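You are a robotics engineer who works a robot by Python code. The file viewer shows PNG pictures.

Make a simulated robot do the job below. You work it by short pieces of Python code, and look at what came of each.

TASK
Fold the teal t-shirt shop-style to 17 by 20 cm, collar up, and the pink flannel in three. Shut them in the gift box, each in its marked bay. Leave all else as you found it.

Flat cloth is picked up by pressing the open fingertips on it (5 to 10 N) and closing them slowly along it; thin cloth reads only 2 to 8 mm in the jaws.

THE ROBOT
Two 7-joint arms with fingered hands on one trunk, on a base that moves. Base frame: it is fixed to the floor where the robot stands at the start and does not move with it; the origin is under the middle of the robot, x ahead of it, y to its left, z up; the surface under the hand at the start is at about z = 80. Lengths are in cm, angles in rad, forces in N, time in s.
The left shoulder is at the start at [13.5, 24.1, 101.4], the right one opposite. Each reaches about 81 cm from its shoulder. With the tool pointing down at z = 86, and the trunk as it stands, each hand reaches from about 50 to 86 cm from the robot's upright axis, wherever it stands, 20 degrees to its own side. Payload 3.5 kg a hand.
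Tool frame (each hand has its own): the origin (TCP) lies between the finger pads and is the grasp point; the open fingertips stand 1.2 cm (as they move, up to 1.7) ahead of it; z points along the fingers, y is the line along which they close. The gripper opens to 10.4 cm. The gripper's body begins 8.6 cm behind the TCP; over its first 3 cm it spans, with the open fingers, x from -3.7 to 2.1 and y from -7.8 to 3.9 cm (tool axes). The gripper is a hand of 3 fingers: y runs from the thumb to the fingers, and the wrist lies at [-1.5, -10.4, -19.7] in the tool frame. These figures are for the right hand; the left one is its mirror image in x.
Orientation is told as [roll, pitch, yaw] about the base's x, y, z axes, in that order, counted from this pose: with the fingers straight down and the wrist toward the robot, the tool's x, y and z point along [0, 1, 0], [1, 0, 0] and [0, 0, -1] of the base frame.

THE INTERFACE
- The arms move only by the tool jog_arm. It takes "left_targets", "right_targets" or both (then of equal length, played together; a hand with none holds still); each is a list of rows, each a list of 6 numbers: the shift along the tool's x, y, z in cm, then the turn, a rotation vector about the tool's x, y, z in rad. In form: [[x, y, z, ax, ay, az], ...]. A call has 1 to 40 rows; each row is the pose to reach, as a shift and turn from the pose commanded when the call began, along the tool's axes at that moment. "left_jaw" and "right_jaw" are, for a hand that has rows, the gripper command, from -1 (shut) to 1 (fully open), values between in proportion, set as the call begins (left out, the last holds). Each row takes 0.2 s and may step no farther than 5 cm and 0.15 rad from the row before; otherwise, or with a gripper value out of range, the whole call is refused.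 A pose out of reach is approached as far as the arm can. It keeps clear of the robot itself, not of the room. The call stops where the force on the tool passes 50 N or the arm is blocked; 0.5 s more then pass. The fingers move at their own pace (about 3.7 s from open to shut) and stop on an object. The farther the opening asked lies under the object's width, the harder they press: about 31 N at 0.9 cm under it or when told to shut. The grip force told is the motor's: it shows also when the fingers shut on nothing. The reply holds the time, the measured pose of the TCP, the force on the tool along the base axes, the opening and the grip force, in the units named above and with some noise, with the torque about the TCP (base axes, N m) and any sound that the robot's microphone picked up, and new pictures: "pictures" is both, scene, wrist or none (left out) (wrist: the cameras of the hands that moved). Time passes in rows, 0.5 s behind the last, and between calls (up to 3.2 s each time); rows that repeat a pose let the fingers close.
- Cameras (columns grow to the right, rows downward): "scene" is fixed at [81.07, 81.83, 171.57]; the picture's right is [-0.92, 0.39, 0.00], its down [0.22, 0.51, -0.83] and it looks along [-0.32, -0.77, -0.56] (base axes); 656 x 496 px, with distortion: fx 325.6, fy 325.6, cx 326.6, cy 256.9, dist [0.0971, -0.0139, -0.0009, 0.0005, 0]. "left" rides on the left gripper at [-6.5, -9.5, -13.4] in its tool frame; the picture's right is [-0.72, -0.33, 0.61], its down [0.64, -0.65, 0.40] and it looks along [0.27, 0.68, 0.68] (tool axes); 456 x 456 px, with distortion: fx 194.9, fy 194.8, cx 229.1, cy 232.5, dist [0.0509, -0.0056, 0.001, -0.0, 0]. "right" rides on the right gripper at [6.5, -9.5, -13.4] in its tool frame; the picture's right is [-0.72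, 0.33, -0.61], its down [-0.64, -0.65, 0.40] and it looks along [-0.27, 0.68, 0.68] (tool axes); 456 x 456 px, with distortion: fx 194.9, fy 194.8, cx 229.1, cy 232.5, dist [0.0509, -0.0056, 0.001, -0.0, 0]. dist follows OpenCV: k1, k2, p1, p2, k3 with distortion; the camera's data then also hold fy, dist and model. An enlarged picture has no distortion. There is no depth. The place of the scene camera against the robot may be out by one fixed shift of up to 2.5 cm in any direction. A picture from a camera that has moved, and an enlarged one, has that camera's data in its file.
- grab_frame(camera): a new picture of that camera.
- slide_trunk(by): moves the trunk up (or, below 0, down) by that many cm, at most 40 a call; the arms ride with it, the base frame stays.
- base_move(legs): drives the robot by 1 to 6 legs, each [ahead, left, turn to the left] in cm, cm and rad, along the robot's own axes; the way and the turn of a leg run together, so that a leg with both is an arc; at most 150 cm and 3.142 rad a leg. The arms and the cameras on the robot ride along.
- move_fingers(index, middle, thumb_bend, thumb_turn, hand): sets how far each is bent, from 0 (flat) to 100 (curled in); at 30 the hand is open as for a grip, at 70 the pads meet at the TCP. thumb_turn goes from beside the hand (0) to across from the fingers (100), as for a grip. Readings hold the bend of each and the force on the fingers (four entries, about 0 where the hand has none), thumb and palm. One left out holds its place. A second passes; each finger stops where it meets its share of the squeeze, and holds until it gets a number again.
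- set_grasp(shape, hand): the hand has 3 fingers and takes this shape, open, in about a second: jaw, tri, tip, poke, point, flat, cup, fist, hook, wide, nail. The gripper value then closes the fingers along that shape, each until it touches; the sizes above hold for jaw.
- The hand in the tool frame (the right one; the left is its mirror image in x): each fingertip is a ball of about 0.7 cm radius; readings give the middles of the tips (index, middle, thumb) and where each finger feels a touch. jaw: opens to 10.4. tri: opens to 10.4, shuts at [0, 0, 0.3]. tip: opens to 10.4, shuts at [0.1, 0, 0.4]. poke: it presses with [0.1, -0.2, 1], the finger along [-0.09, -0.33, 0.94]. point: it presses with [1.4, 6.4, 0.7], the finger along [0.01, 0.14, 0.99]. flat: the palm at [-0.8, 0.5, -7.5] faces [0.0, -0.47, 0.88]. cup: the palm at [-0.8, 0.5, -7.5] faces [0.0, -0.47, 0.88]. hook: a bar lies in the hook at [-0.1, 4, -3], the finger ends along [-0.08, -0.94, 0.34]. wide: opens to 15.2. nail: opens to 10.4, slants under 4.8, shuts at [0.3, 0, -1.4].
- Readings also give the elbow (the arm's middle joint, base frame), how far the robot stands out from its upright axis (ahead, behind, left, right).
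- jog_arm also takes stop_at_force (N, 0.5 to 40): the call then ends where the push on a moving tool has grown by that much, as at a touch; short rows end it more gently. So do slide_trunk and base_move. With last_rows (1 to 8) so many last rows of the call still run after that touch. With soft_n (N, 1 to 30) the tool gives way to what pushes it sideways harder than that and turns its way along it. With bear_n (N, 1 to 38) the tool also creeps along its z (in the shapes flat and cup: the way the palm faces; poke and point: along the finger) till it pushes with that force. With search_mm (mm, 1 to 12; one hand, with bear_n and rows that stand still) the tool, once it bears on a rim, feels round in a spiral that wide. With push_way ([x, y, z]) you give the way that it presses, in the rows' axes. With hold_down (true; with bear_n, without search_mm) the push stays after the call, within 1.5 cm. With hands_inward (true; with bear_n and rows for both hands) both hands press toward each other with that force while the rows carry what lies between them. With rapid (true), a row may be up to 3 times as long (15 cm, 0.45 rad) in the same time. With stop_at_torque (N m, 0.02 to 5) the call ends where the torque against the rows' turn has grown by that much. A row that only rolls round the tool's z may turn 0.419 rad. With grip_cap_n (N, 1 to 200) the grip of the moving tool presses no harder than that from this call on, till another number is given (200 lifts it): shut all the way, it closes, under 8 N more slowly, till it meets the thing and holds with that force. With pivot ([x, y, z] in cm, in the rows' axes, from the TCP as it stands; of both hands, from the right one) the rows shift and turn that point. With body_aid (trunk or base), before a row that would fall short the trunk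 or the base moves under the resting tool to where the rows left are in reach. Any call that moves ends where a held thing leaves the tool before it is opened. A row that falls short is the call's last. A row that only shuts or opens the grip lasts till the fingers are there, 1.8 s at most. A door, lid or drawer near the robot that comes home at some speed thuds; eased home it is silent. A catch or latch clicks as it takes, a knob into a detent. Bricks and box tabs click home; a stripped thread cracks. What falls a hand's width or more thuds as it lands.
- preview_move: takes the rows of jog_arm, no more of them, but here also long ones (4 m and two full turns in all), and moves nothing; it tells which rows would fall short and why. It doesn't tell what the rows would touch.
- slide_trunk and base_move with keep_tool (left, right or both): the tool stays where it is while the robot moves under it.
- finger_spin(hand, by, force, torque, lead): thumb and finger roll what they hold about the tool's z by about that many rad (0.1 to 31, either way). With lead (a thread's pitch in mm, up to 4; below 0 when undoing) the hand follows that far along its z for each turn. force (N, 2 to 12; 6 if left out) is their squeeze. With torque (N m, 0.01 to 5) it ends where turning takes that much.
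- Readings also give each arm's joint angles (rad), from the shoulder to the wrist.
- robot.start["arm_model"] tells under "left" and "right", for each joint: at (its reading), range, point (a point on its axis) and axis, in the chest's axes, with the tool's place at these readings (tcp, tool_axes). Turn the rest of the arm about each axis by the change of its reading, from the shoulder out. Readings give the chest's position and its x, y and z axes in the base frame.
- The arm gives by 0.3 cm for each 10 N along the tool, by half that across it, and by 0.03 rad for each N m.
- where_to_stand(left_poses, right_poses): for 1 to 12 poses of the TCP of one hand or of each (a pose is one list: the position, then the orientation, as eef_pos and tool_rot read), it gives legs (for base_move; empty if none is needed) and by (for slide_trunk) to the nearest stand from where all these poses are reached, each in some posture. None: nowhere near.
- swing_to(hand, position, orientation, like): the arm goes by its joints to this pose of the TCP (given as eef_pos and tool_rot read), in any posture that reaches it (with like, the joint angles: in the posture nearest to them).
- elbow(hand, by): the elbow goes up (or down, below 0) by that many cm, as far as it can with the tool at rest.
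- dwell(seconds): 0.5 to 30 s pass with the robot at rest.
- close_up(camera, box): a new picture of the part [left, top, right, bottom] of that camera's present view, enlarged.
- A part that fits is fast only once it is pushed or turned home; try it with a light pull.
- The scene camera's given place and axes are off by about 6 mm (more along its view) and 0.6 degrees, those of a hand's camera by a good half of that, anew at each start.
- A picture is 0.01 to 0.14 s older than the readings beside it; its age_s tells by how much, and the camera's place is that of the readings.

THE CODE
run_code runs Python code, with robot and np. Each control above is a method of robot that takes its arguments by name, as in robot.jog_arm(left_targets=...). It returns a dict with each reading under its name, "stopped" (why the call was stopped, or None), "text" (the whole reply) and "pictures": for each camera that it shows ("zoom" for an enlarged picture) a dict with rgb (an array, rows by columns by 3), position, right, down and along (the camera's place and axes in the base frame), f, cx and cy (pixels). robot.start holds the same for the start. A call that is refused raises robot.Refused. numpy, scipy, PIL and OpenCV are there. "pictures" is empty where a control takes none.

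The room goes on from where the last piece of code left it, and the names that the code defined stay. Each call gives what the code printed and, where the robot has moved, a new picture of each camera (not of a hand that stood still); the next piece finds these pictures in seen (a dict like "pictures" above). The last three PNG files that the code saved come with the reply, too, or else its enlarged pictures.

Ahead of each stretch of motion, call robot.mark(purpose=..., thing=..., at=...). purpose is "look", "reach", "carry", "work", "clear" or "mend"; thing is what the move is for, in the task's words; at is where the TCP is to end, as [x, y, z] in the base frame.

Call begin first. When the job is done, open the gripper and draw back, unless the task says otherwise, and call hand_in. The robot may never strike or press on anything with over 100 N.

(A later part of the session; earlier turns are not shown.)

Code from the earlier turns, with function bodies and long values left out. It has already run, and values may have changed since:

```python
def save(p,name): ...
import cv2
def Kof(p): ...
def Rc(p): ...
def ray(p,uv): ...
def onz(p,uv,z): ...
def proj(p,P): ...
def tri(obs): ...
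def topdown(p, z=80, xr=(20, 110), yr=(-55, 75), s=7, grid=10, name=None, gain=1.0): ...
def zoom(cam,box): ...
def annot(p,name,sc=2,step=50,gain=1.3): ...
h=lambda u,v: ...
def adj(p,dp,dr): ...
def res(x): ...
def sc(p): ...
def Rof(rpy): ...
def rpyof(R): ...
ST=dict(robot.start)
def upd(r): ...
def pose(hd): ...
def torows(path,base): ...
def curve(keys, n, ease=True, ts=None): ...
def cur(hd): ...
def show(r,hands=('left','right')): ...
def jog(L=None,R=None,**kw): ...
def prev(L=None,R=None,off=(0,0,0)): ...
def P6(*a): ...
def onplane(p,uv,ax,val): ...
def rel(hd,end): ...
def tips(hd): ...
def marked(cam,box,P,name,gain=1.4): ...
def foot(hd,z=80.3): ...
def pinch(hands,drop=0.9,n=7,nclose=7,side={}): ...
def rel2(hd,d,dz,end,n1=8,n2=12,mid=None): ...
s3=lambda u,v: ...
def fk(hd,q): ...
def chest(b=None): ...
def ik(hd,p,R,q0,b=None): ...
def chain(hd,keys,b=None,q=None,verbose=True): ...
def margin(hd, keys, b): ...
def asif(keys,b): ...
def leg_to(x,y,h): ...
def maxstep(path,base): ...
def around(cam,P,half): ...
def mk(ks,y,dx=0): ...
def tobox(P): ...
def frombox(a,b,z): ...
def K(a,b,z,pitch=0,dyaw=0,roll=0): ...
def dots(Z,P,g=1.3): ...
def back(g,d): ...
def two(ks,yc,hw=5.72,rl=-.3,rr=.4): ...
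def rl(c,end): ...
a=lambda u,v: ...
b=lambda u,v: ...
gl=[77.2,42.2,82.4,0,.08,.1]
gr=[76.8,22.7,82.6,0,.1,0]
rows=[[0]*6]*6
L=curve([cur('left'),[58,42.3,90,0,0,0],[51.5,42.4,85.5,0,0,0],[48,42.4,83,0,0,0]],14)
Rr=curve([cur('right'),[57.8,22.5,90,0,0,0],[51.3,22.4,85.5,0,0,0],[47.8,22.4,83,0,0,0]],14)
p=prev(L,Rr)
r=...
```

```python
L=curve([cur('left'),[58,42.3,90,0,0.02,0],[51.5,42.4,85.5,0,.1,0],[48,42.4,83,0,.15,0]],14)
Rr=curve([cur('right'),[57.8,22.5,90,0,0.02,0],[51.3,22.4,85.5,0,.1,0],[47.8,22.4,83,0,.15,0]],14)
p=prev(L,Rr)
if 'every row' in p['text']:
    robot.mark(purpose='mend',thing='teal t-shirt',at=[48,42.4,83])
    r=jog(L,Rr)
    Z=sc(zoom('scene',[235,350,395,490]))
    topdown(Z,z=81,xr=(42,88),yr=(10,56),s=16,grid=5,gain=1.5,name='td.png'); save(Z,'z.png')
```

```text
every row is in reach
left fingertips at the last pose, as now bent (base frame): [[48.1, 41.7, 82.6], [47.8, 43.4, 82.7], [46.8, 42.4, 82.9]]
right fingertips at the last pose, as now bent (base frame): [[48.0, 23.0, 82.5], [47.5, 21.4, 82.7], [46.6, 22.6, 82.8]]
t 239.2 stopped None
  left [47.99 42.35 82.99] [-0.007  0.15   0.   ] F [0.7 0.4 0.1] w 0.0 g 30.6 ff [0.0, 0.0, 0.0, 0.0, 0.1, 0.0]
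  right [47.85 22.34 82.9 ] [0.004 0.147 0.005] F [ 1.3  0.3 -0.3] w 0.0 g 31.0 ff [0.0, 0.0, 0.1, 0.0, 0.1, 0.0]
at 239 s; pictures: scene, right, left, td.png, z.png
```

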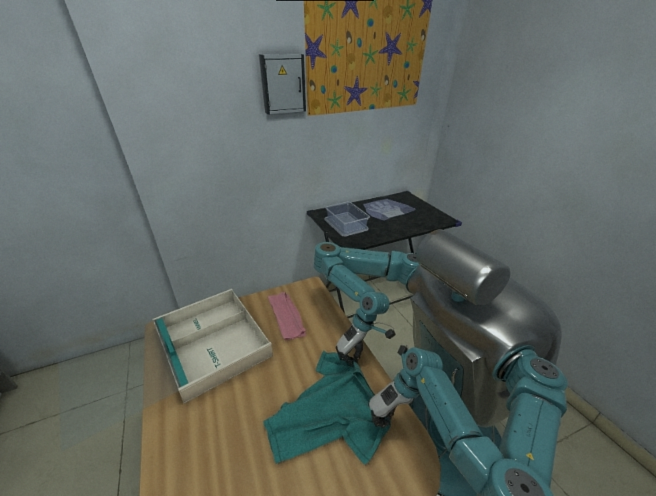

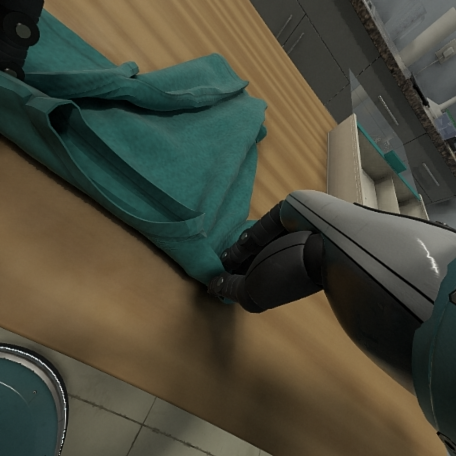

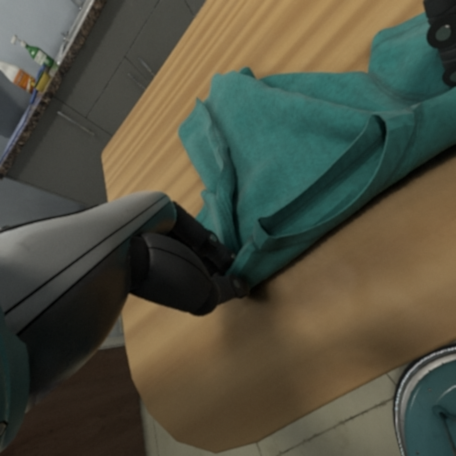

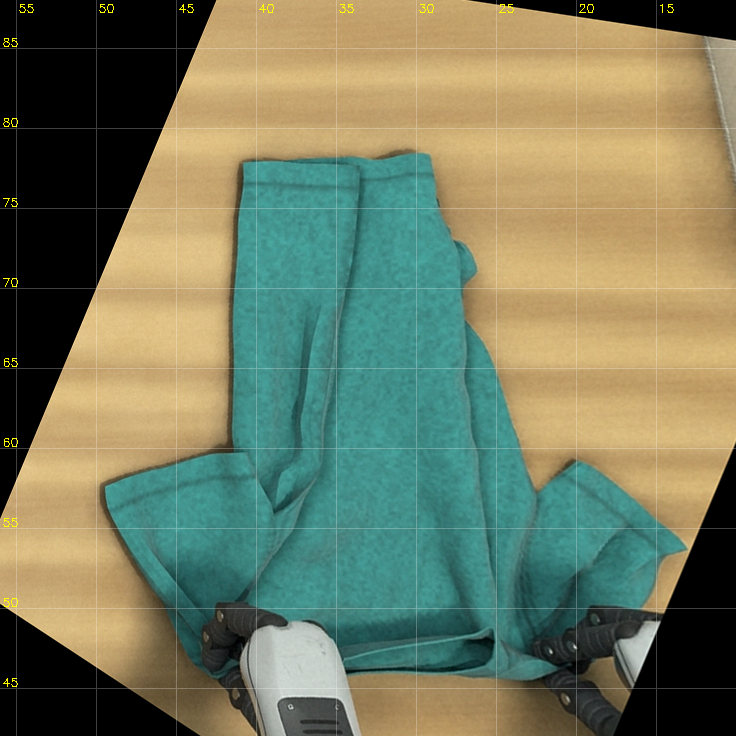

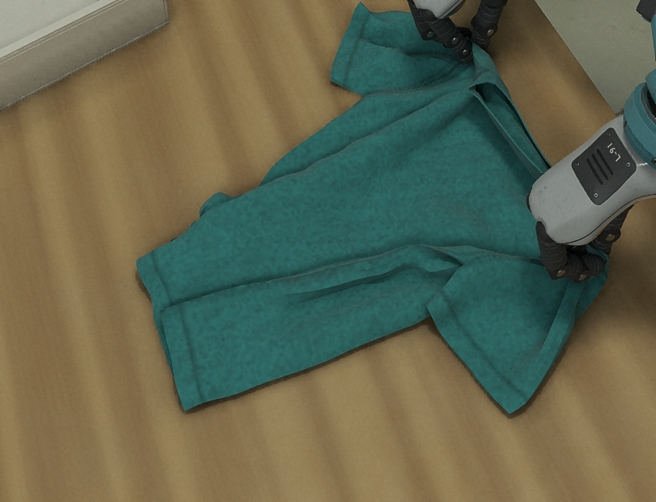

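```python
L=curve([cur('left'),[52,42.4,90,0,0,0],[63,43.3,106,0,-.35,0],[72,44.4,119,0,-.6,0]],20)
Rr=curve([cur('right'),[52,22.4,90,0,0,0],[63,23.3,106,0,-.35,0],[72,24.4,119,0,-.6,0]],20)
p=prev(L,Rr)
if 'every row' in p['text']:
    robot.mark(purpose='mend',thing='teal t-shirt',at=[79,44.4,119])
    r=jog(L,Rr)
    r=upd(robot.base_move(legs=[[7.5,1.0,0]])); show(r); print(r['robot x, y, heading'])
    Z=sc(zoom('scene',[150,290,370,496]))
```

```text
every row is in reach
left fingertips at the last pose, as now bent (base frame): [[72.3, 43.6, 118.8], [72.0, 45.3, 118.7], [71.2, 44.3, 118.1]]
right fingertips at the last pose, as now bent (base frame): [[72.3, 25.2, 118.7], [71.9, 23.6, 118.5], [71.2, 24.8, 118.1]]
t 243.7 stopped None
  left [ 71.92  44.34 119.06] [ 0.004 -0.607  0.   ] F [-1.2 -2.4 -0.6] w 0.0 g 30.6 ff [0.1, 0.0, 0.0, 0.1, 0.0, 0.0]
  right [ 71.98  24.66 118.99] [-0.005 -0.6    0.005] F [-0.1  0.  -0.1] w 0.0 g 31.0 ff [0.1, 0.0, 0.1, 0.0, 0.0, 0.0]
t 245.2 stopped None
  left [ 79.33  45.23 119.08] [ 0.004 -0.607  0.   ] F [-1.6 -2.  -0.6] w 0.0 g 31.2 ff [0.1, 0.0, 0.0, 0.0, 0.0, 0.0]
  right [ 79.4   25.54 118.97] [-0.003 -0.602  0.003] F [ 0.  -0.3  0.2] w 0.0 g 31.0 ff [0.0, 0.1, 0.0, 0.1, 0.0, 0.0]
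[12.13, 32.83, -0.002]
at 245 s; pictures: scene, right, left, 382_zoom.png
```

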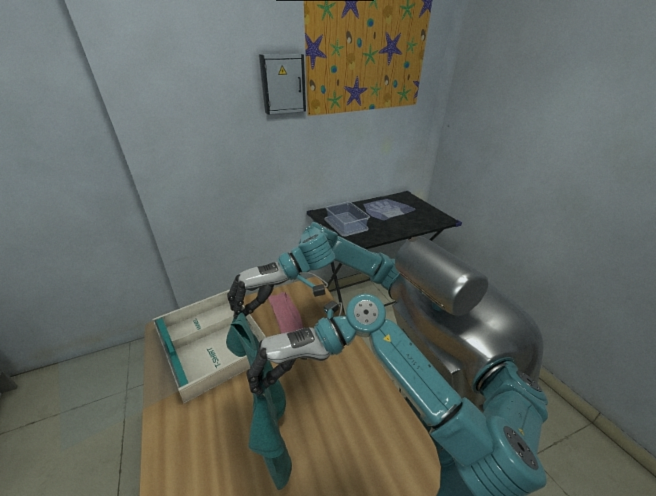

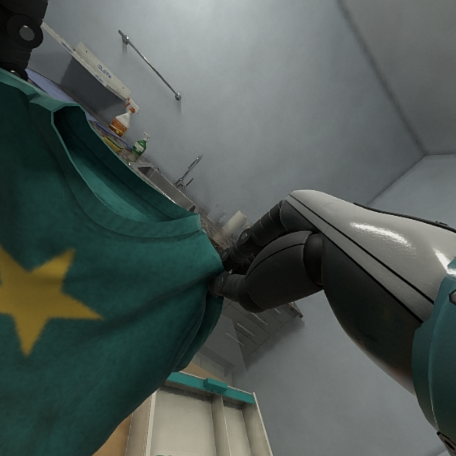

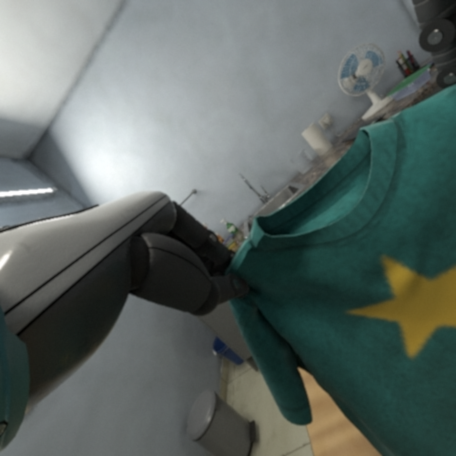

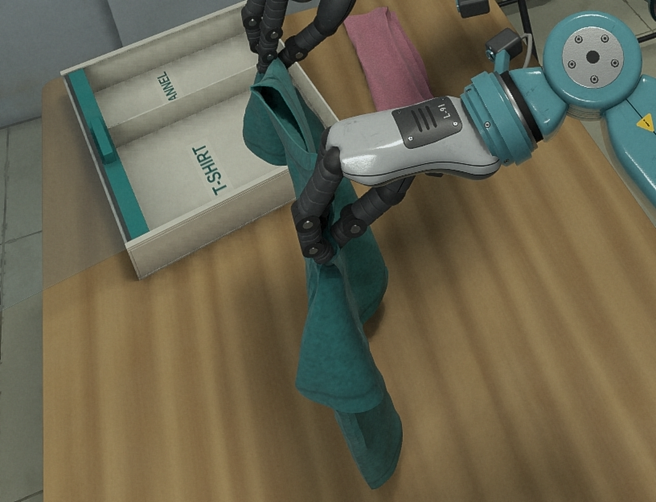

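```python
print(cur('left'),cur('right'))
print({k:v_ for k,v_ in ST.items() if k not in ('pictures','text')} if isinstance(ST,dict) else ST)
a=robot.grab_frame(camera='scene'); b=robot.grab_frame(camera='left'); c=robot.grab_frame(camera='right')
from PIL import Image
Image.fromarray(a['pictures']['scene']['rgb']).save('s0.png')
Image.fromarray(b['pictures']['left']['rgb']).save('l0.png')
Image.fromarray(c['pictures']['right']['rgb']).save('r0.png')
```

```text
[ 79.33   45.23  119.08    0.004  -0.607   0.   ] [ 79.4    25.54  118.97   -0.003  -0.602   0.003]
{'stopped': None, 't': 245.2, 'left_eef_pos': [79.33, 45.23, 119.08], 'left_tool_rot': [0.004, -0.607, 0.0], 'left_ft_force': [-1.6, -2.0, -0.6], 'left_ft_torque': [0.14, -0.1, 0.27], 'left_width': 0.0, 'left_grasp_force': 31.2, 'left_shape': 'jaw', 'left_bend': [70.0, 72.0, 68.0, 100.0], 'left_finger forces': [0.1, 0.0, 0.0, 0.0, 0.0, 0.0], 'left_fingertips': [[-0.7, 0.1, 0.44], [0.96, -0.23, 0.32], [-0.02, -1.11, 0.33]], 'left_joint angles': [2.443, 0.508, -1.374, 1.569, 0.958, -1.412, 1.049], 'left_elbow': [48.9, 69.1, 116.4], 'right_eef_pos': [79.4, 25.54, 118.97], 'right_tool_rot': [-0.003, -0.602, 0.003], 'right_ft_force': [0.0, -0.3, 0.2], 'right_ft_torque': [0.0, 0.17, 0.02], 'right_width': 0.0, 'right_grasp_force': 31.0, 'right_shape': 'jaw', 'right_bend': [71.0, 73.0, 67.0, 100.0], 'right_finger forces': [0.0, 0.1, 0.0, 0.1, 0.0, 0.0], 'right_fingertips': [[0.74, 0.0, 0.38], [-1.01, -0.32, 0.25], [0.21, -1.2, 0.3]], 'right_joint angles': [2.445, 0.363, -1.377, 1.484, 0.932, -1.44, 1.093], 'right_elbow': [50.0, 0.7, 117.2], 'trunk travel left (down, up)': [-11.6, 63.8], 'robot x, y, heading': [12.13, 32.83, -0.002], 'stands out': [69.0, 24.0, 43.0, 39.0], 'chest position': [23.5, 32.91, 102.15], 'chest axes':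 [[0.9475, -0.0019, -0.3197], [0.002, 1.0, 0.0], [0.3197, -0.0007, 0.9475]], 'arm_model': {'left': {'at': [1.75091, 1.27653, -0.64734, 2.39442, 1.54008, -1.82806, 1.01369], 'range': [[-1.15192, 2.96706], [-0.40143, 2.56563], [-2.56563, 2.56563], [0.03491, 2.51327], [-2.86234, 2.86234], [-2.00713, 2.00713], [-3.00197, 3.00197]], 'point': [[2.0, 17.35, 0.0], [2.0, 24.05, 0.0], [4.58, 32.71, 0.47], [11.83, 52.41, 4.12], [13.99, 46.6, 11.13], [15.49, 31.06, 21.83], [20.03, 31.06, 18.73]], 'axis': [[0.0, -1.0, 0.0], [-0.1791, 0.0, 0.9838], [-0.2853, -0.957, -0.0519], [0.859, -0.2313, -0.4567], [-0.0795, 0.821, -0.5654], [-0.479, -0.5289, -0.7006], [-0.8252, -0.0009, 0.5649]], 'slides': [False, False, False, False, False, False, False], 'tcp': [31.69, 29.57, 6.47], 'tool_axes': [[-0.0008, 1.0, 0.0004], [0.9477, 0.0006, 0.3191], [0.3191, 0.0006, -0.9477]]}, 'right': {'at': [2.31291, 0.71454, -1.35577, 1.92667, 1.42908, -1.68686, 1.18368], 'range': [[-1.15192, 2.96706], [-0.40143, 2.56563], [-2.56563, 2.56563], [0.03491, 2.51327], [-2.86234, 2.86234], [-2.00713, 2.00713], [-3.00197, 3.00197]], 'point': [[2.0, -17.35, 0.0], [2.0, -24.05, 0.0], [7.04, -29.98, 4.62], [19.73, -41.7, 17.09], [22.57, -34.53, 22.4], [24.71, -17.11, 29.5], [29.26, -17.1, 26.4]], 'axis': [[0.0, -1.0, 0.0], [0.6758, 0.0, -0.7371], [0.5568, -0.6553, 0.5105], [-0.7633, -0.1611, 0.6257], [0.1132, 0.92, 0.3751], [0.5219, -0.3763, 0.7655], [0.8267, 0.0018, -0.5627]], 'slides': [False, False, False, False, False, False, False], 'tcp': [40.94, -15.56, 14.18], 'tool_axes': [[-0.0021, 1.0, 0.0], [0.9469, 0.002, 0.3216], [0.3216, 0.0007, -0.9469]]}}, "left joints allow a turn about the tool's z of": [1.745, -1.571], "right joints allow a turn about the tool's z of": [1.396, -1.571], 'left_mean force': [-0.6, 0.52,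 5.03], 'right_mean force': [-0.01, -0.48, 5.22], 'right_touch': [[1.03, 1.93, 1.16], None, None], 'stopped in row 3 (right hand)': "the force on the tool changed by as much as was asked; the commanded pose now lies on the row's line, as far along as the tool got", 'stopped in row 7 (right hand)': "the force on the tool changed by as much as was asked; the commanded pose now lies on the row's line, as far along as the tool got", 'left_touch': [[-0.99, 1.97, 1.22], None, None]}
at 249 s; pictures: s0.png, l0.png, r0.png
```

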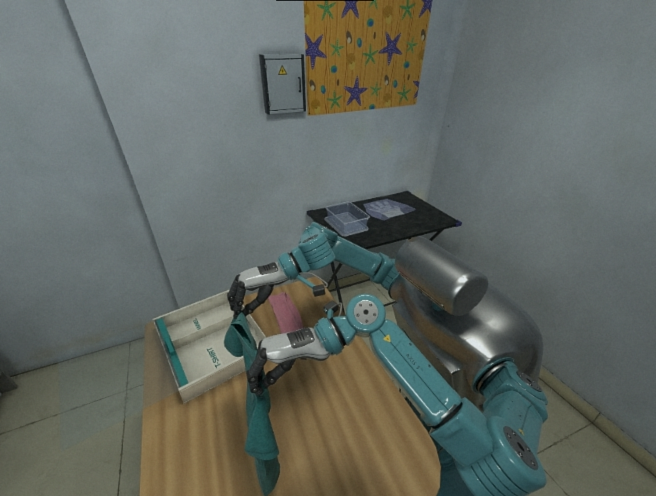

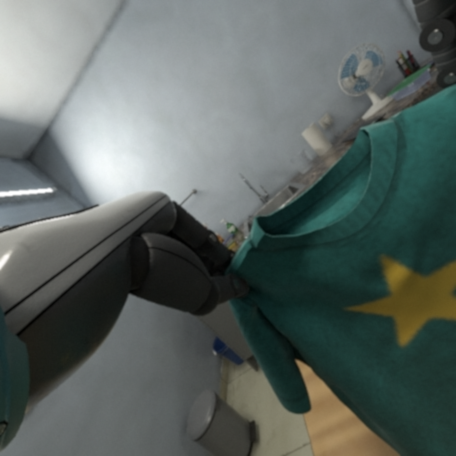

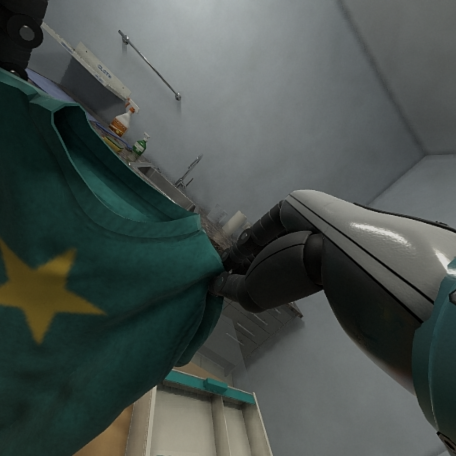

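```python
z=robot.close_up(camera='scene',box=[180,280,360,496])
Image.fromarray(z['pictures']['zoom']['rgb']).save('z0.png')
```

```text
at 250 s; pictures: z0.png
```

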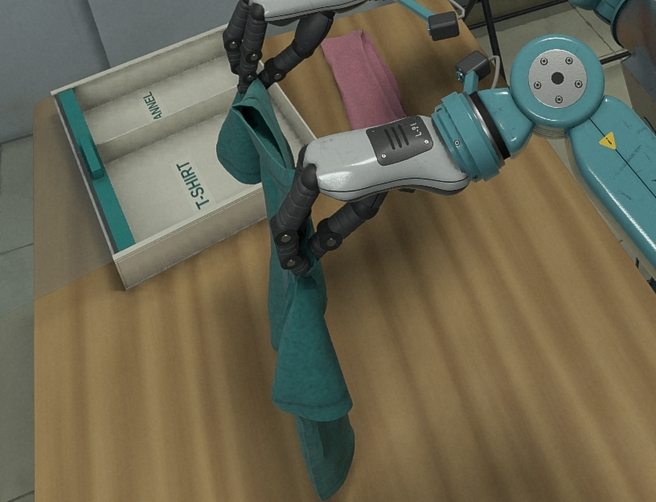

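```python
cl,cr=cur('left'),cur('right')
def both(keys,yl=45.2,yr=25.5):
    return [[k[0],yl,k[1],0,k[2],0] for k in keys],[[k[0],yr,k[1],0,k[2],0] for k in keys]
kl,kr=both([(88,119.3,-0.65),(93,118.0,-0.7)])
L1=curve([cl]+kl,12);R1=curve([cr]+kr,12)
p=prev(L1,R1)
kl2,kr2=both([(91,115,-0.68),(73,99,-0.35),(58,86,0.0),(54.5,83.2,0.1)])
L2=curve([kl[-1]]+kl2,26);R2=curve([kr[-1]]+kr2,26)
p=prev(L1+L2,R1+R2)
```

```text
every row is in reach
left fingertips at the last pose, as now bent (base frame): [[93.4, 44.5, 117.7], [93.1, 46.2, 117.6], [92.4, 45.2, 117.1]]
right fingertips at the last pose, as now bent (base frame): [[93.4, 26.2, 117.7], [92.8, 24.5, 117.6], [92.3, 25.7, 117.0]]
left hand would fall short: row 38 (row 38: joint 4 at its end (1 is at the shoulder); short by 0.8 cm and 0.017 rad; the last pose is in reach with the trunk moved by 5.0 cm; with body_aid the robot looks for a place from which the rows are in reach)
left fingertips at the last pose, as now bent (base frame): [[54.6, 44.5, 82.8], [54.3, 46.2, 82.9], [53.4, 45.2, 83.0]]
right fingertips at the last pose, as now bent (base frame): [[54.5, 26.2, 82.8], [54.1, 24.5, 83.0], [53.3, 25.7, 83.0]]
at 250 s; pictures: scene
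```

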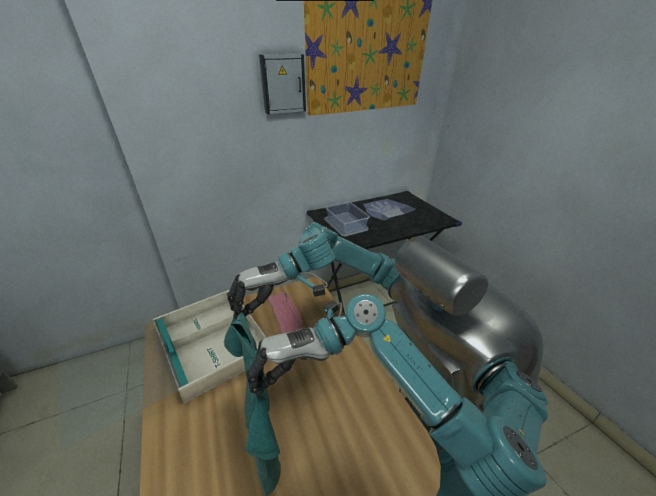

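```python
robot.mark(purpose='mend',thing='teal t-shirt',at=[57.5,35.3,83.0])
kl,kr=both([(88,119.6,-0.65),(94,118.2,-0.72)])
L1=curve([cur('left')]+kl,13);R1=curve([cur('right')]+kr,13)
p=prev(L1,R1)
if 'every row' in p['text']:
    r=jog(L1,R1)
    Z=zoom('scene',[120,280,336,496]); save(Z,'z0.png')
```

```text
every row is in reach
left fingertips at the last pose, as now bent (base frame): [[94.4, 44.5, 118.0], [94.1, 46.2, 117.8], [93.4, 45.2, 117.2]]
right fingertips at the last pose, as now bent (base frame): [[94.4, 26.2, 117.9], [93.9, 24.5, 117.8], [93.3, 25.7, 117.2]]
t 252.7 stopped None
  left [ 94.09  45.13 118.17] [-0.002 -0.723  0.003] F [-1.8 -2.6 -0.3] w 0.0 g 30.9 ff [0.0, 0.0, 0.0, 0.0, 0.1, 0.1]
  right [ 94.04  25.52 118.21] [-0.002 -0.721  0.002] F [-0.5  0.   0.1] w 0.0 g 30.7 ff [0.0, 0.0, 0.0, 0.0, 0.1, 0.0]
at 253 s; pictures: scene, right, left, z0.png
```

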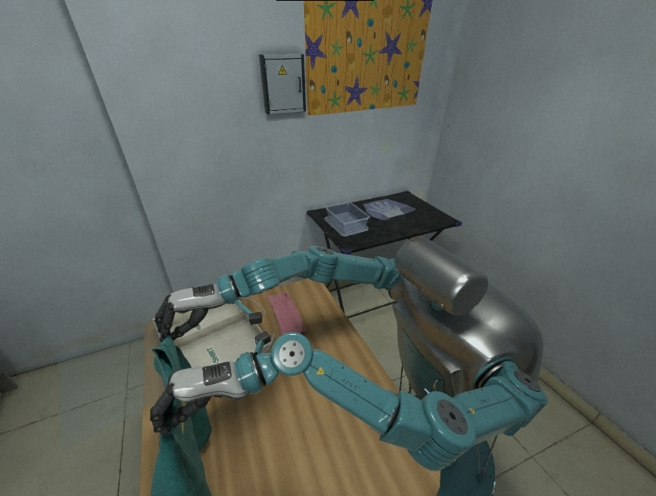

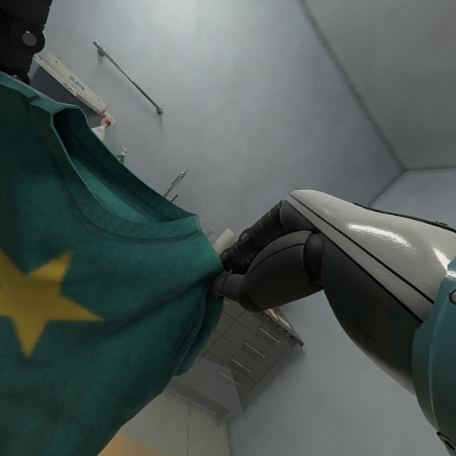

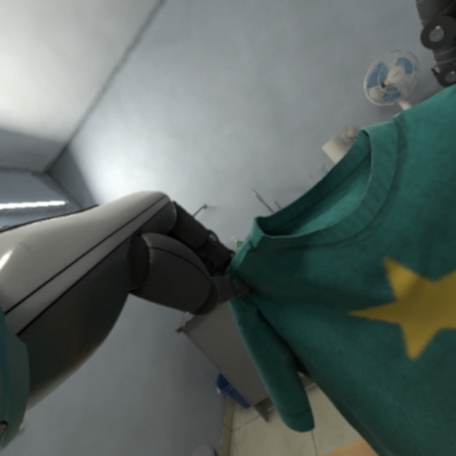

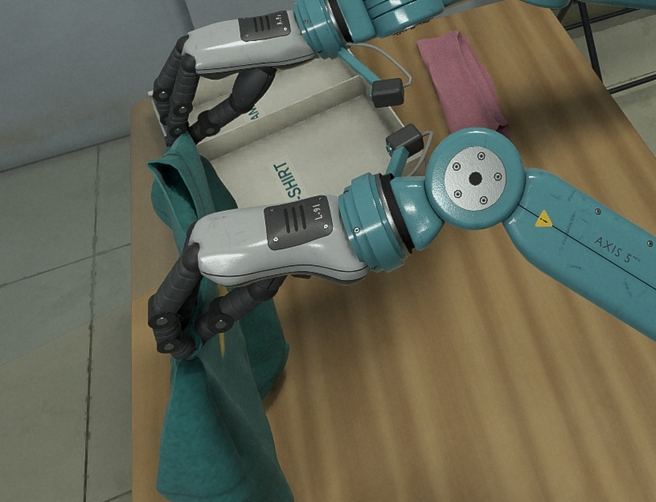

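```python
kl,kr=both([(91,116,-0.68),(82,107.5,-0.55),(74,100,-0.42)])
L1=curve([cur('left')]+kl,16);R1=curve([cur('right')]+kr,16)
p=prev(L1,R1)
if 'every row' in p['text']:
    r=jog(L1,R1)
    Z=zoom('scene',[150,280,366,496]); save(Z,'z0.png')
```

```text
every row is in reach
left fingertips at the last pose, as now bent (base frame): [[74.2, 44.6, 99.8], [73.8, 46.3, 99.7], [73.0, 45.3, 99.4]]
right fingertips at the last pose, as now bent (base frame): [[74.2, 26.2, 99.7], [73.7, 24.5, 99.6], [73.0, 25.7, 99.2]]
t 257.9 stopped None
  left [ 73.9   45.31 100.08] [ 0.002 -0.417 -0.002] F [-0.7 -1.7 -0.3] w 0.0 g 31.1 ff [0.1, 0.0, 0.1, 0.0, 0.0, 0.0]
  right [ 73.95  25.52 100.02] [ 0.    -0.417  0.   ] F [0.4 0.1 0.3] w 0.0 g 30.7 ff [0.0, 0.0, 0.1, 0.1, 0.1, 0.1]
at 258 s; pictures: scene, right, left, z0.png
```

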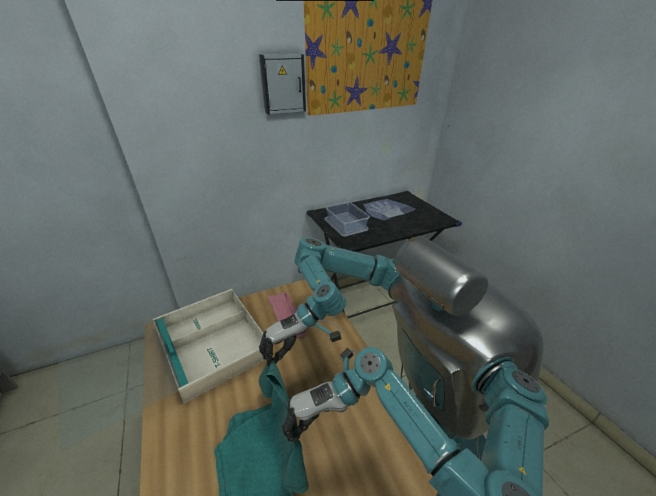

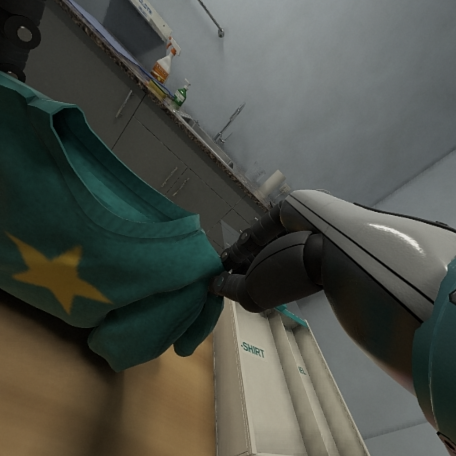

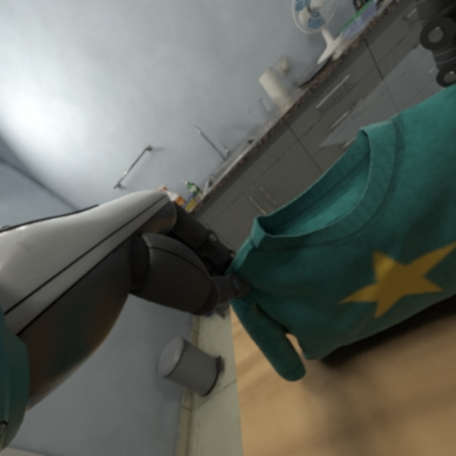

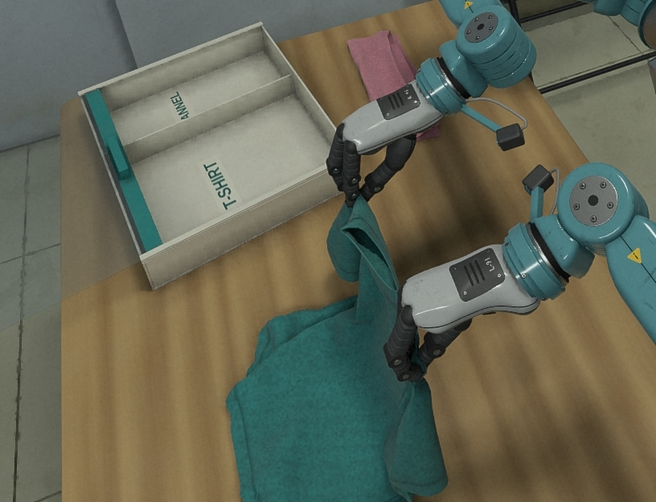

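```python
Z=zoom('scene',[200,376,320,496]); 
Image.fromarray(np.clip(Z['rgb']*1.6,0,255).astype(np.uint8)).save('z0.png')
topdown(sc(Z),80.3,(65,100),(10,55),16,5,'t0.png',1.6)
Z=zoom('right',[60,240,250,430]); Image.fromarray(np.clip(Z['rgb']*2.0,0,255).astype(np.uint8)).save('z1.png')
```

```text
at 259 s; pictures: z0.png, t0.png, z1.png
```

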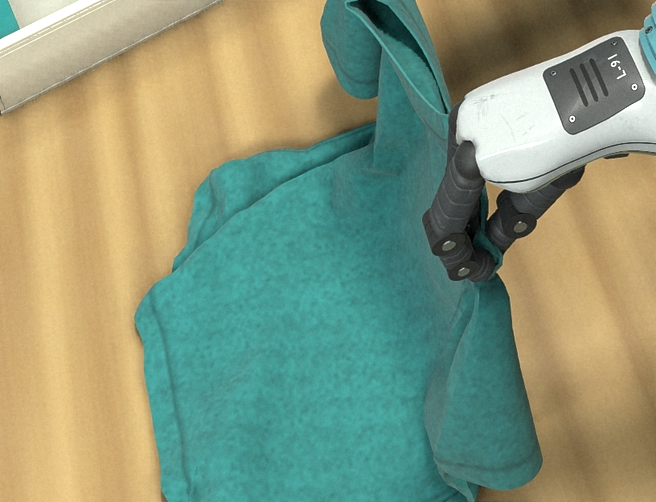

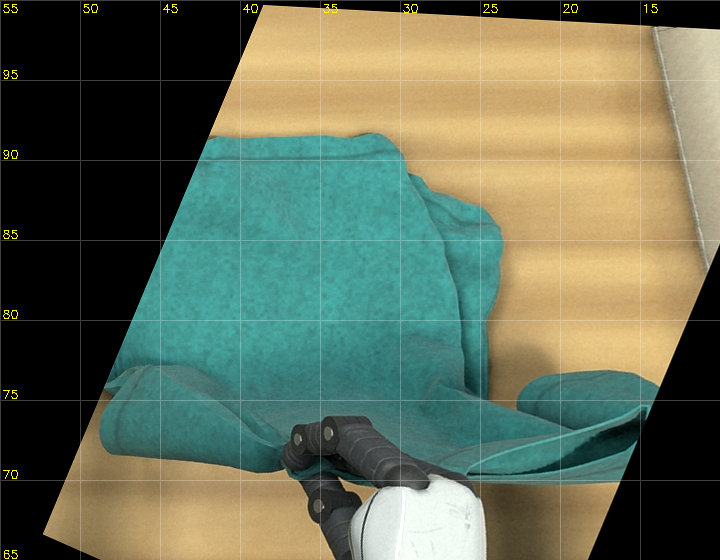

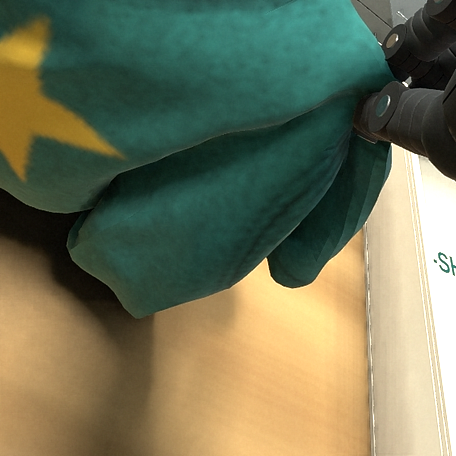

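```python
print(cur('left'),cur('right'),ST['robot x, y, heading'])
kl,kr=both([(66,92,-0.25),(59.5,85.5,-0.02),(56.3,82.9,0.1)])
L1=curve([cur('left')]+kl,15);R1=curve([cur('right')]+kr,15)
p=prev(L1,R1)
kl2,kr2=both([(54,82.8,0.25),(52,83.3,0.38),(52.5,88,0.4)])
L2=curve([kl[-1]]+kl2,10);R2=curve([kr[-1]]+kr2,10)
p=prev(L1+L2,R1+R2)
```

```text
[ 73.9    45.31  100.08    0.002  -0.417  -0.002] [ 73.95   25.52  100.02    0.     -0.417   0.   ] [12.16, 32.84, -0.002]
every row is in reach
left fingertips at the last pose, as now bent (base frame): [[56.3, 44.5, 82.5], [56.1, 46.2, 82.6], [55.2, 45.2, 82.7]]
right fingertips at the last pose, as now bent (base frame): [[56.4, 26.2, 82.5], [55.9, 24.5, 82.6], [55.1, 25.7, 82.7]]
every row is in reach
left fingertips at the last pose, as now bent (base frame): [[52.4, 44.5, 87.6], [52.2, 46.2, 87.8], [51.3, 45.2, 88.1]]
right fingertips at the last pose, as now bent (base frame): [[52.5, 26.2, 87.6], [52.0, 24.5, 87.8], [51.3, 25.7, 88.2]]
at 259 s; pictures: scene
```

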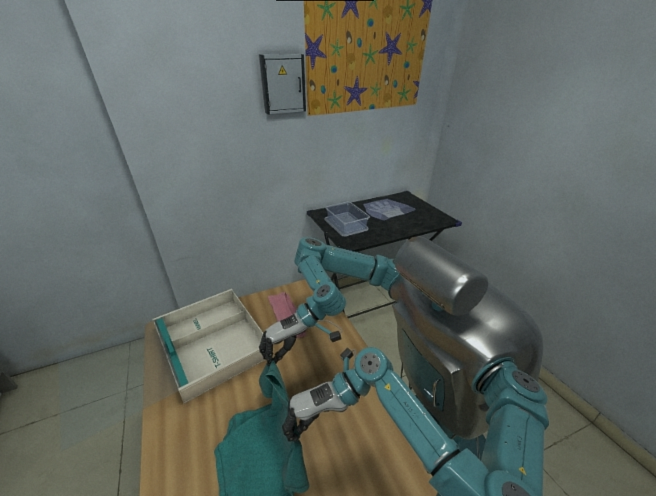

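```python
r=jog(L1,R1)
Z=zoom('scene',[200,300,396,496]); 
Image.fromarray(np.clip(Z['rgb']*1.5,0,255).astype(np.uint8)).save('z0.png')
topdown(sc(Z),80.3,(45,100),(5,65),12,5,'t0.png',1.5);
```

```text
t 263.3 stopped None
  left [56.3  45.22 82.89] [0.002 0.098 0.002] F [0.6 0.4 0.1] w 0.0 g 30.9 ff [0.1, 0.0, 0.1, 0.0, 0.0, 0.0]
  right [56.32 25.52 82.84] [-0.002  0.096  0.   ] F [ 0.6 -0.5  0.1] w 0.0 g 31.1 ff [0.1, 0.1, 0.1, 0.1, 0.0, 0.1]
at 263 s; pictures: scene, right, left, z0.png, t0.png
```

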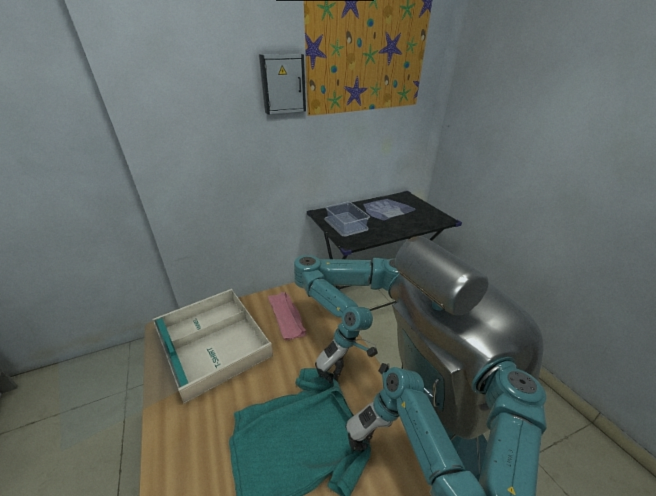

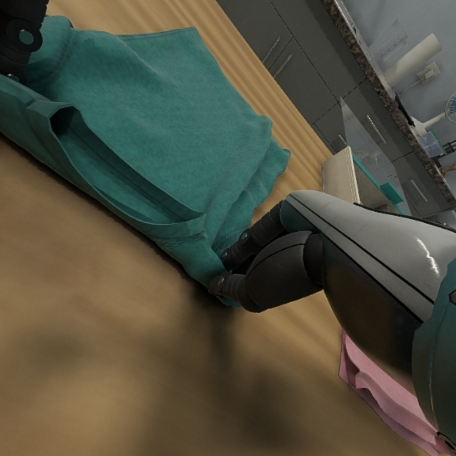

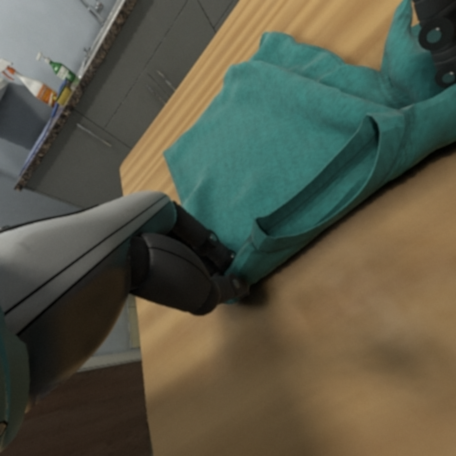

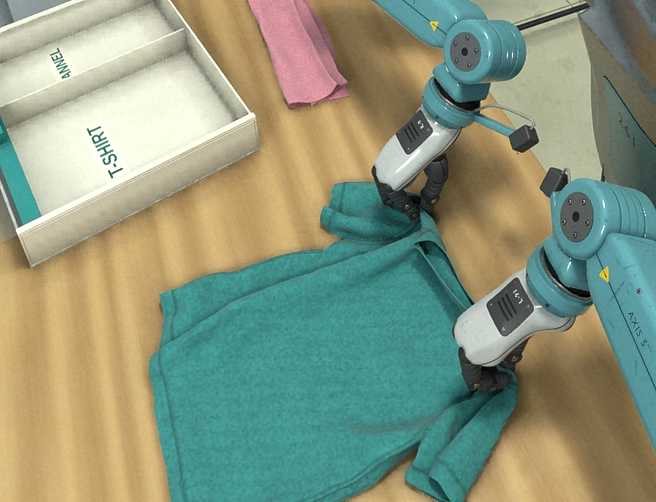

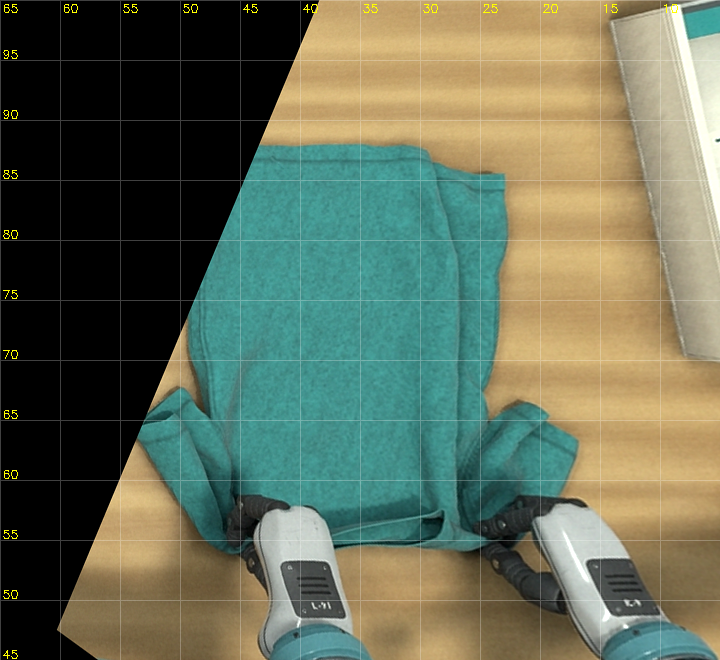

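```python
robot.mark(purpose='clear',thing='teal t-shirt',at=[54,35.3,92])
kl2,kr2=both([(54.5,82.8,0.22),(52,83.2,0.38),(50.2,83.8,0.46),(50.5,87,0.46),(54,93,0.3)])
L2=curve([cur('left')]+kl2,14,ts=[0,4,7,9,11,14],ease=False);R2=curve([cur('right')]+kr2,14,ts=[0,4,7,9,11,14],ease=False)
p=prev(L2,R2)
if 'every row' in p['text']:
    r=jog(L2,R2,left_jaw=-0.45,right_jaw=-0.45)
    Z=zoom('scene',[200,300,396,496]); 
    Image.fromarray(np.clip(Z['rgb']*1.5,0,255).astype(np.uint8)).save('z0.png')
    topdown(sc(Z),80.3,(40,100),(5,65),12,5,'t0.png',1.5);
```

```text
every row is in reach
left fingertips at the last pose, as now bent (base frame): [[54.0, 44.5, 92.6], [53.7, 46.2, 92.8], [52.9, 45.2, 93.1]]
right fingertips at the last pose, as now bent (base frame): [[54.1, 26.1, 92.6], [53.6, 24.5, 92.9], [52.8, 25.7, 93.1]]
t 266.9 stopped None
  left [54.01 45.24 93.07] [-0.002  0.3   -0.002] F [ 0.4  1.2 -0.4] w 2.9 g 0.0 ff [0.0, 0.1, 0.0, 0.0, 0.0, 0.0]
  right [54.03 25.45 93.03] [ 0.     0.309 -0.002] F [ 0.6  0.4 -0.5] w 3.01 g 0.2 ff [0.0, 0.0, 0.0, 0.0, 0.0, 0.0]
at 267 s; pictures: scene, right, left, z0.png, t0.png
```

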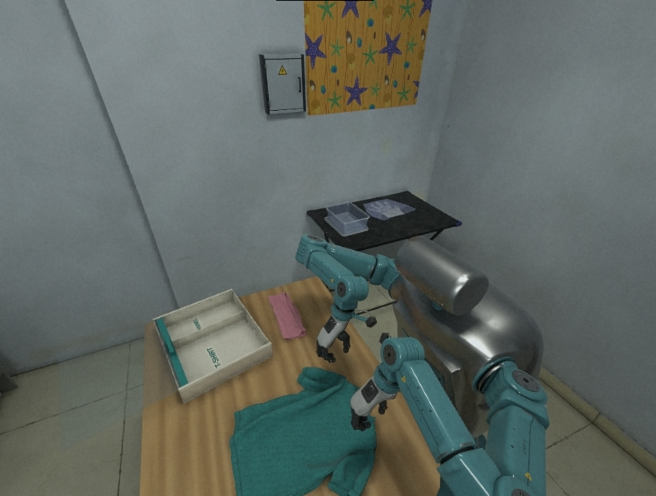

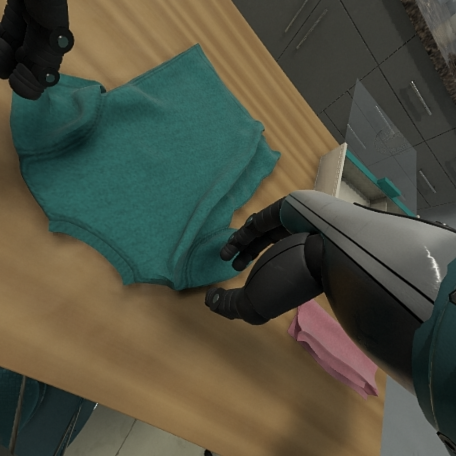

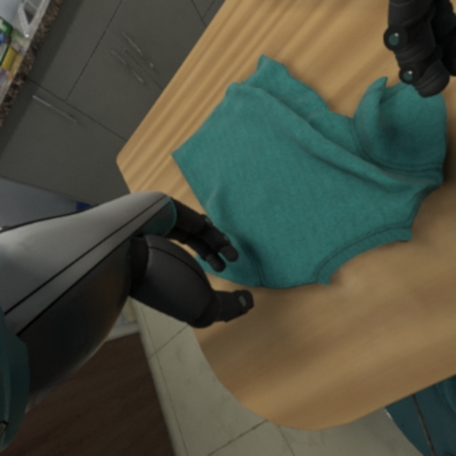

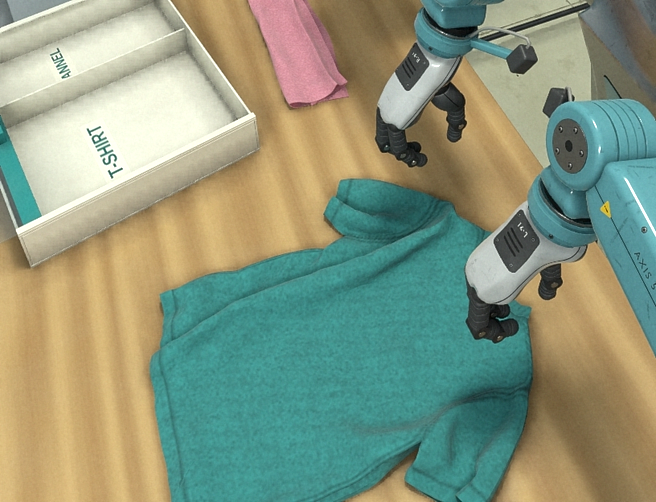

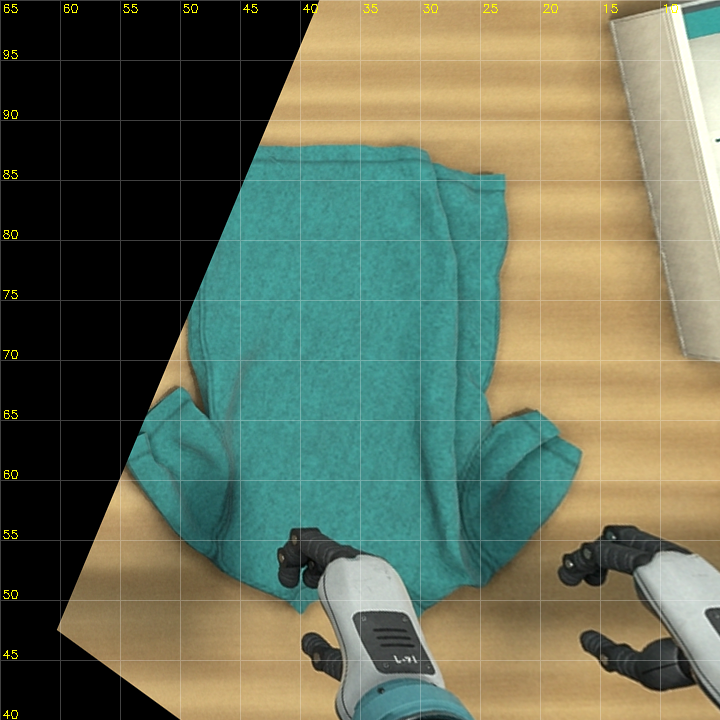

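```python
Zr=zoom('right',[0,20,300,320]); Zl=zoom('left',[156,30,456,330])
topdown(Zr,80.4,(40,100),(5,65),12,5,'t1.png',1.6); topdown(Zl,80.4,(40,100),(5,65),12,5,'t2.png',1.2);
Z=zoom('scene',[270,350,380,460]); Image.fromarray(np.clip(Z['rgb']*1.6,0,255).astype(np.uint8)).save('z0.png')
```

```text
at 267 s; pictures: t1.png, t2.png, z0.png
```

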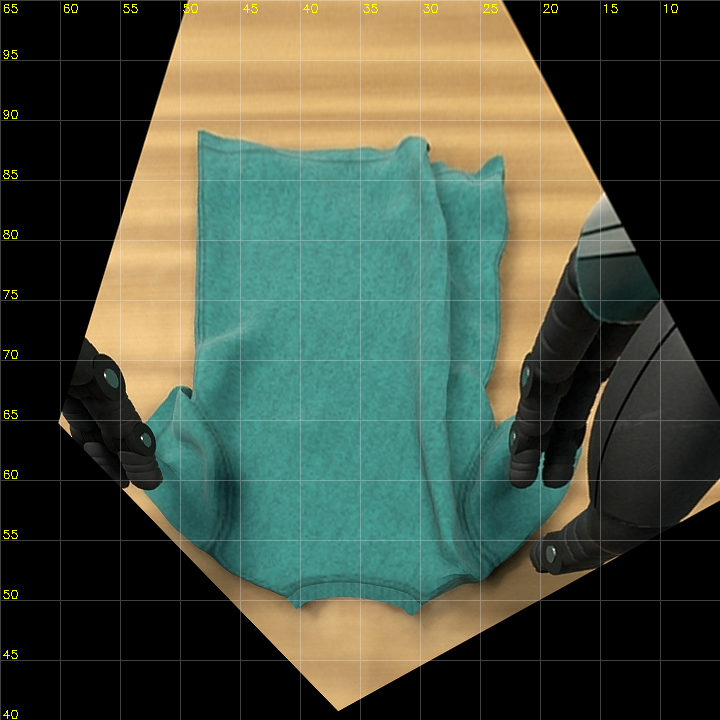

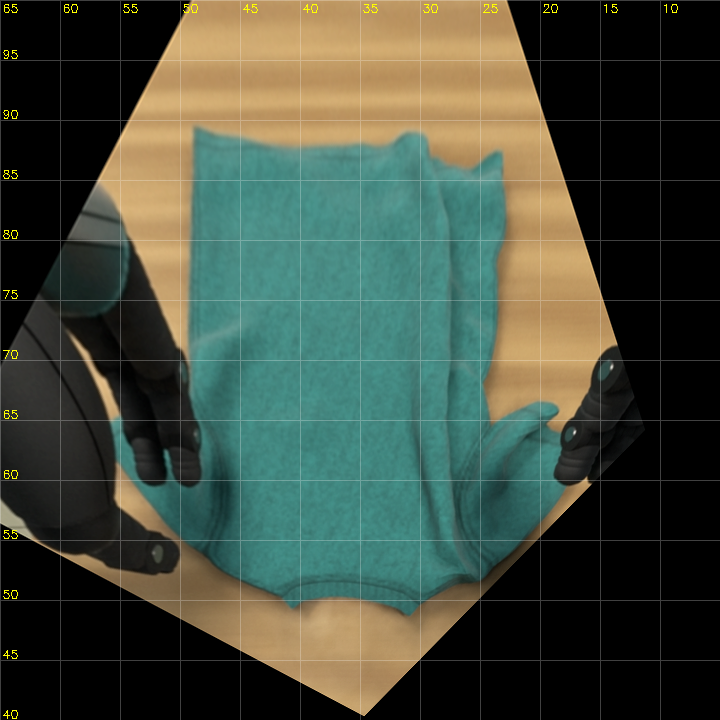

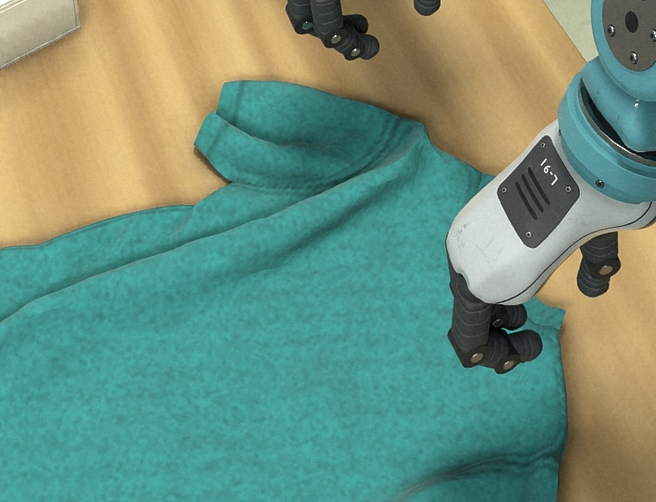

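```python
gl=[85.3,47.3,82.5,0,0,0]; gr=[82.4,24.5,82.5,0,0,0]
robot.mark(purpose='reach',thing='teal t-shirt hem corners',at=gl[:3])
L=curve([cur('left'),[72,46.6,91,0,0.1,0],[83.8,47.2,86,0,0,0],[85.3,47.3,84,0,0,0]],14)
R=curve([cur('right'),[70.5,24.9,91,0,0.1,0],[81,24.5,86,0,0,0],[82.4,24.5,84,0,0,0]],14)
p=prev(L,R)
if 'every row' in p['text']:
    r=jog(L,R)
    for h in ('left','right'):
        Z=around(h,np.r_[cur(h)[:2],80.4],70)
        im=np.clip(Z['rgb']*1.5,0,255).astype(np.uint8)
        for a_,b_ in proj(Z,foot(h,80.5)): cv2.circle(im,(int(a_),int(b_)),4,(255,0,0),-1)
        Image.fromarray(im).save(h+'.png')
    Z=zoom('scene',[180,370,306,496]); topdown(sc(Z),80.4,(70,100),(15,55),16,5,'t0.png',1.5)
    print(foot('left'),foot('right'))
```

```text
every row is in reach
left fingertips at the last pose, as now bent (base frame): [[87.4, 46.6, 83.5], [87.5, 48.3, 83.5], [83.0, 47.2, 83.6]]
right fingertips at the last pose, as now bent (base frame): [[84.7, 25.2, 83.8], [84.7, 23.5, 83.8], [80.3, 24.6, 83.9]]
t 270.4 stopped None
  left [85.28 47.23 83.87] [ 0.     0.005 -0.005] F [ 0.2 -0.2 -0.2] w 2.9 g 0.1 ff [0.1, 0.0, 0.0, 0.0, 0.0, 0.0]
  right [82.48 24.54 84.16] [ 0.003 -0.005  0.   ] F [ 0.3  0.  -0.2] w 3.01 g 0.0 ff [0.0, 0.0, 0.0, 0.0, 0.0, 0.0]
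[[87.445 46.599 80.3  ]
 [87.474 48.319 80.3  ]
 [83.098 47.181 80.3  ]] [[84.672 25.241 80.3  ]
 [84.652 23.471 80.3  ]
 [80.332 24.551 80.3  ]]
at 270 s; pictures: scene, right, left, left.png, right.png, t0.png
```

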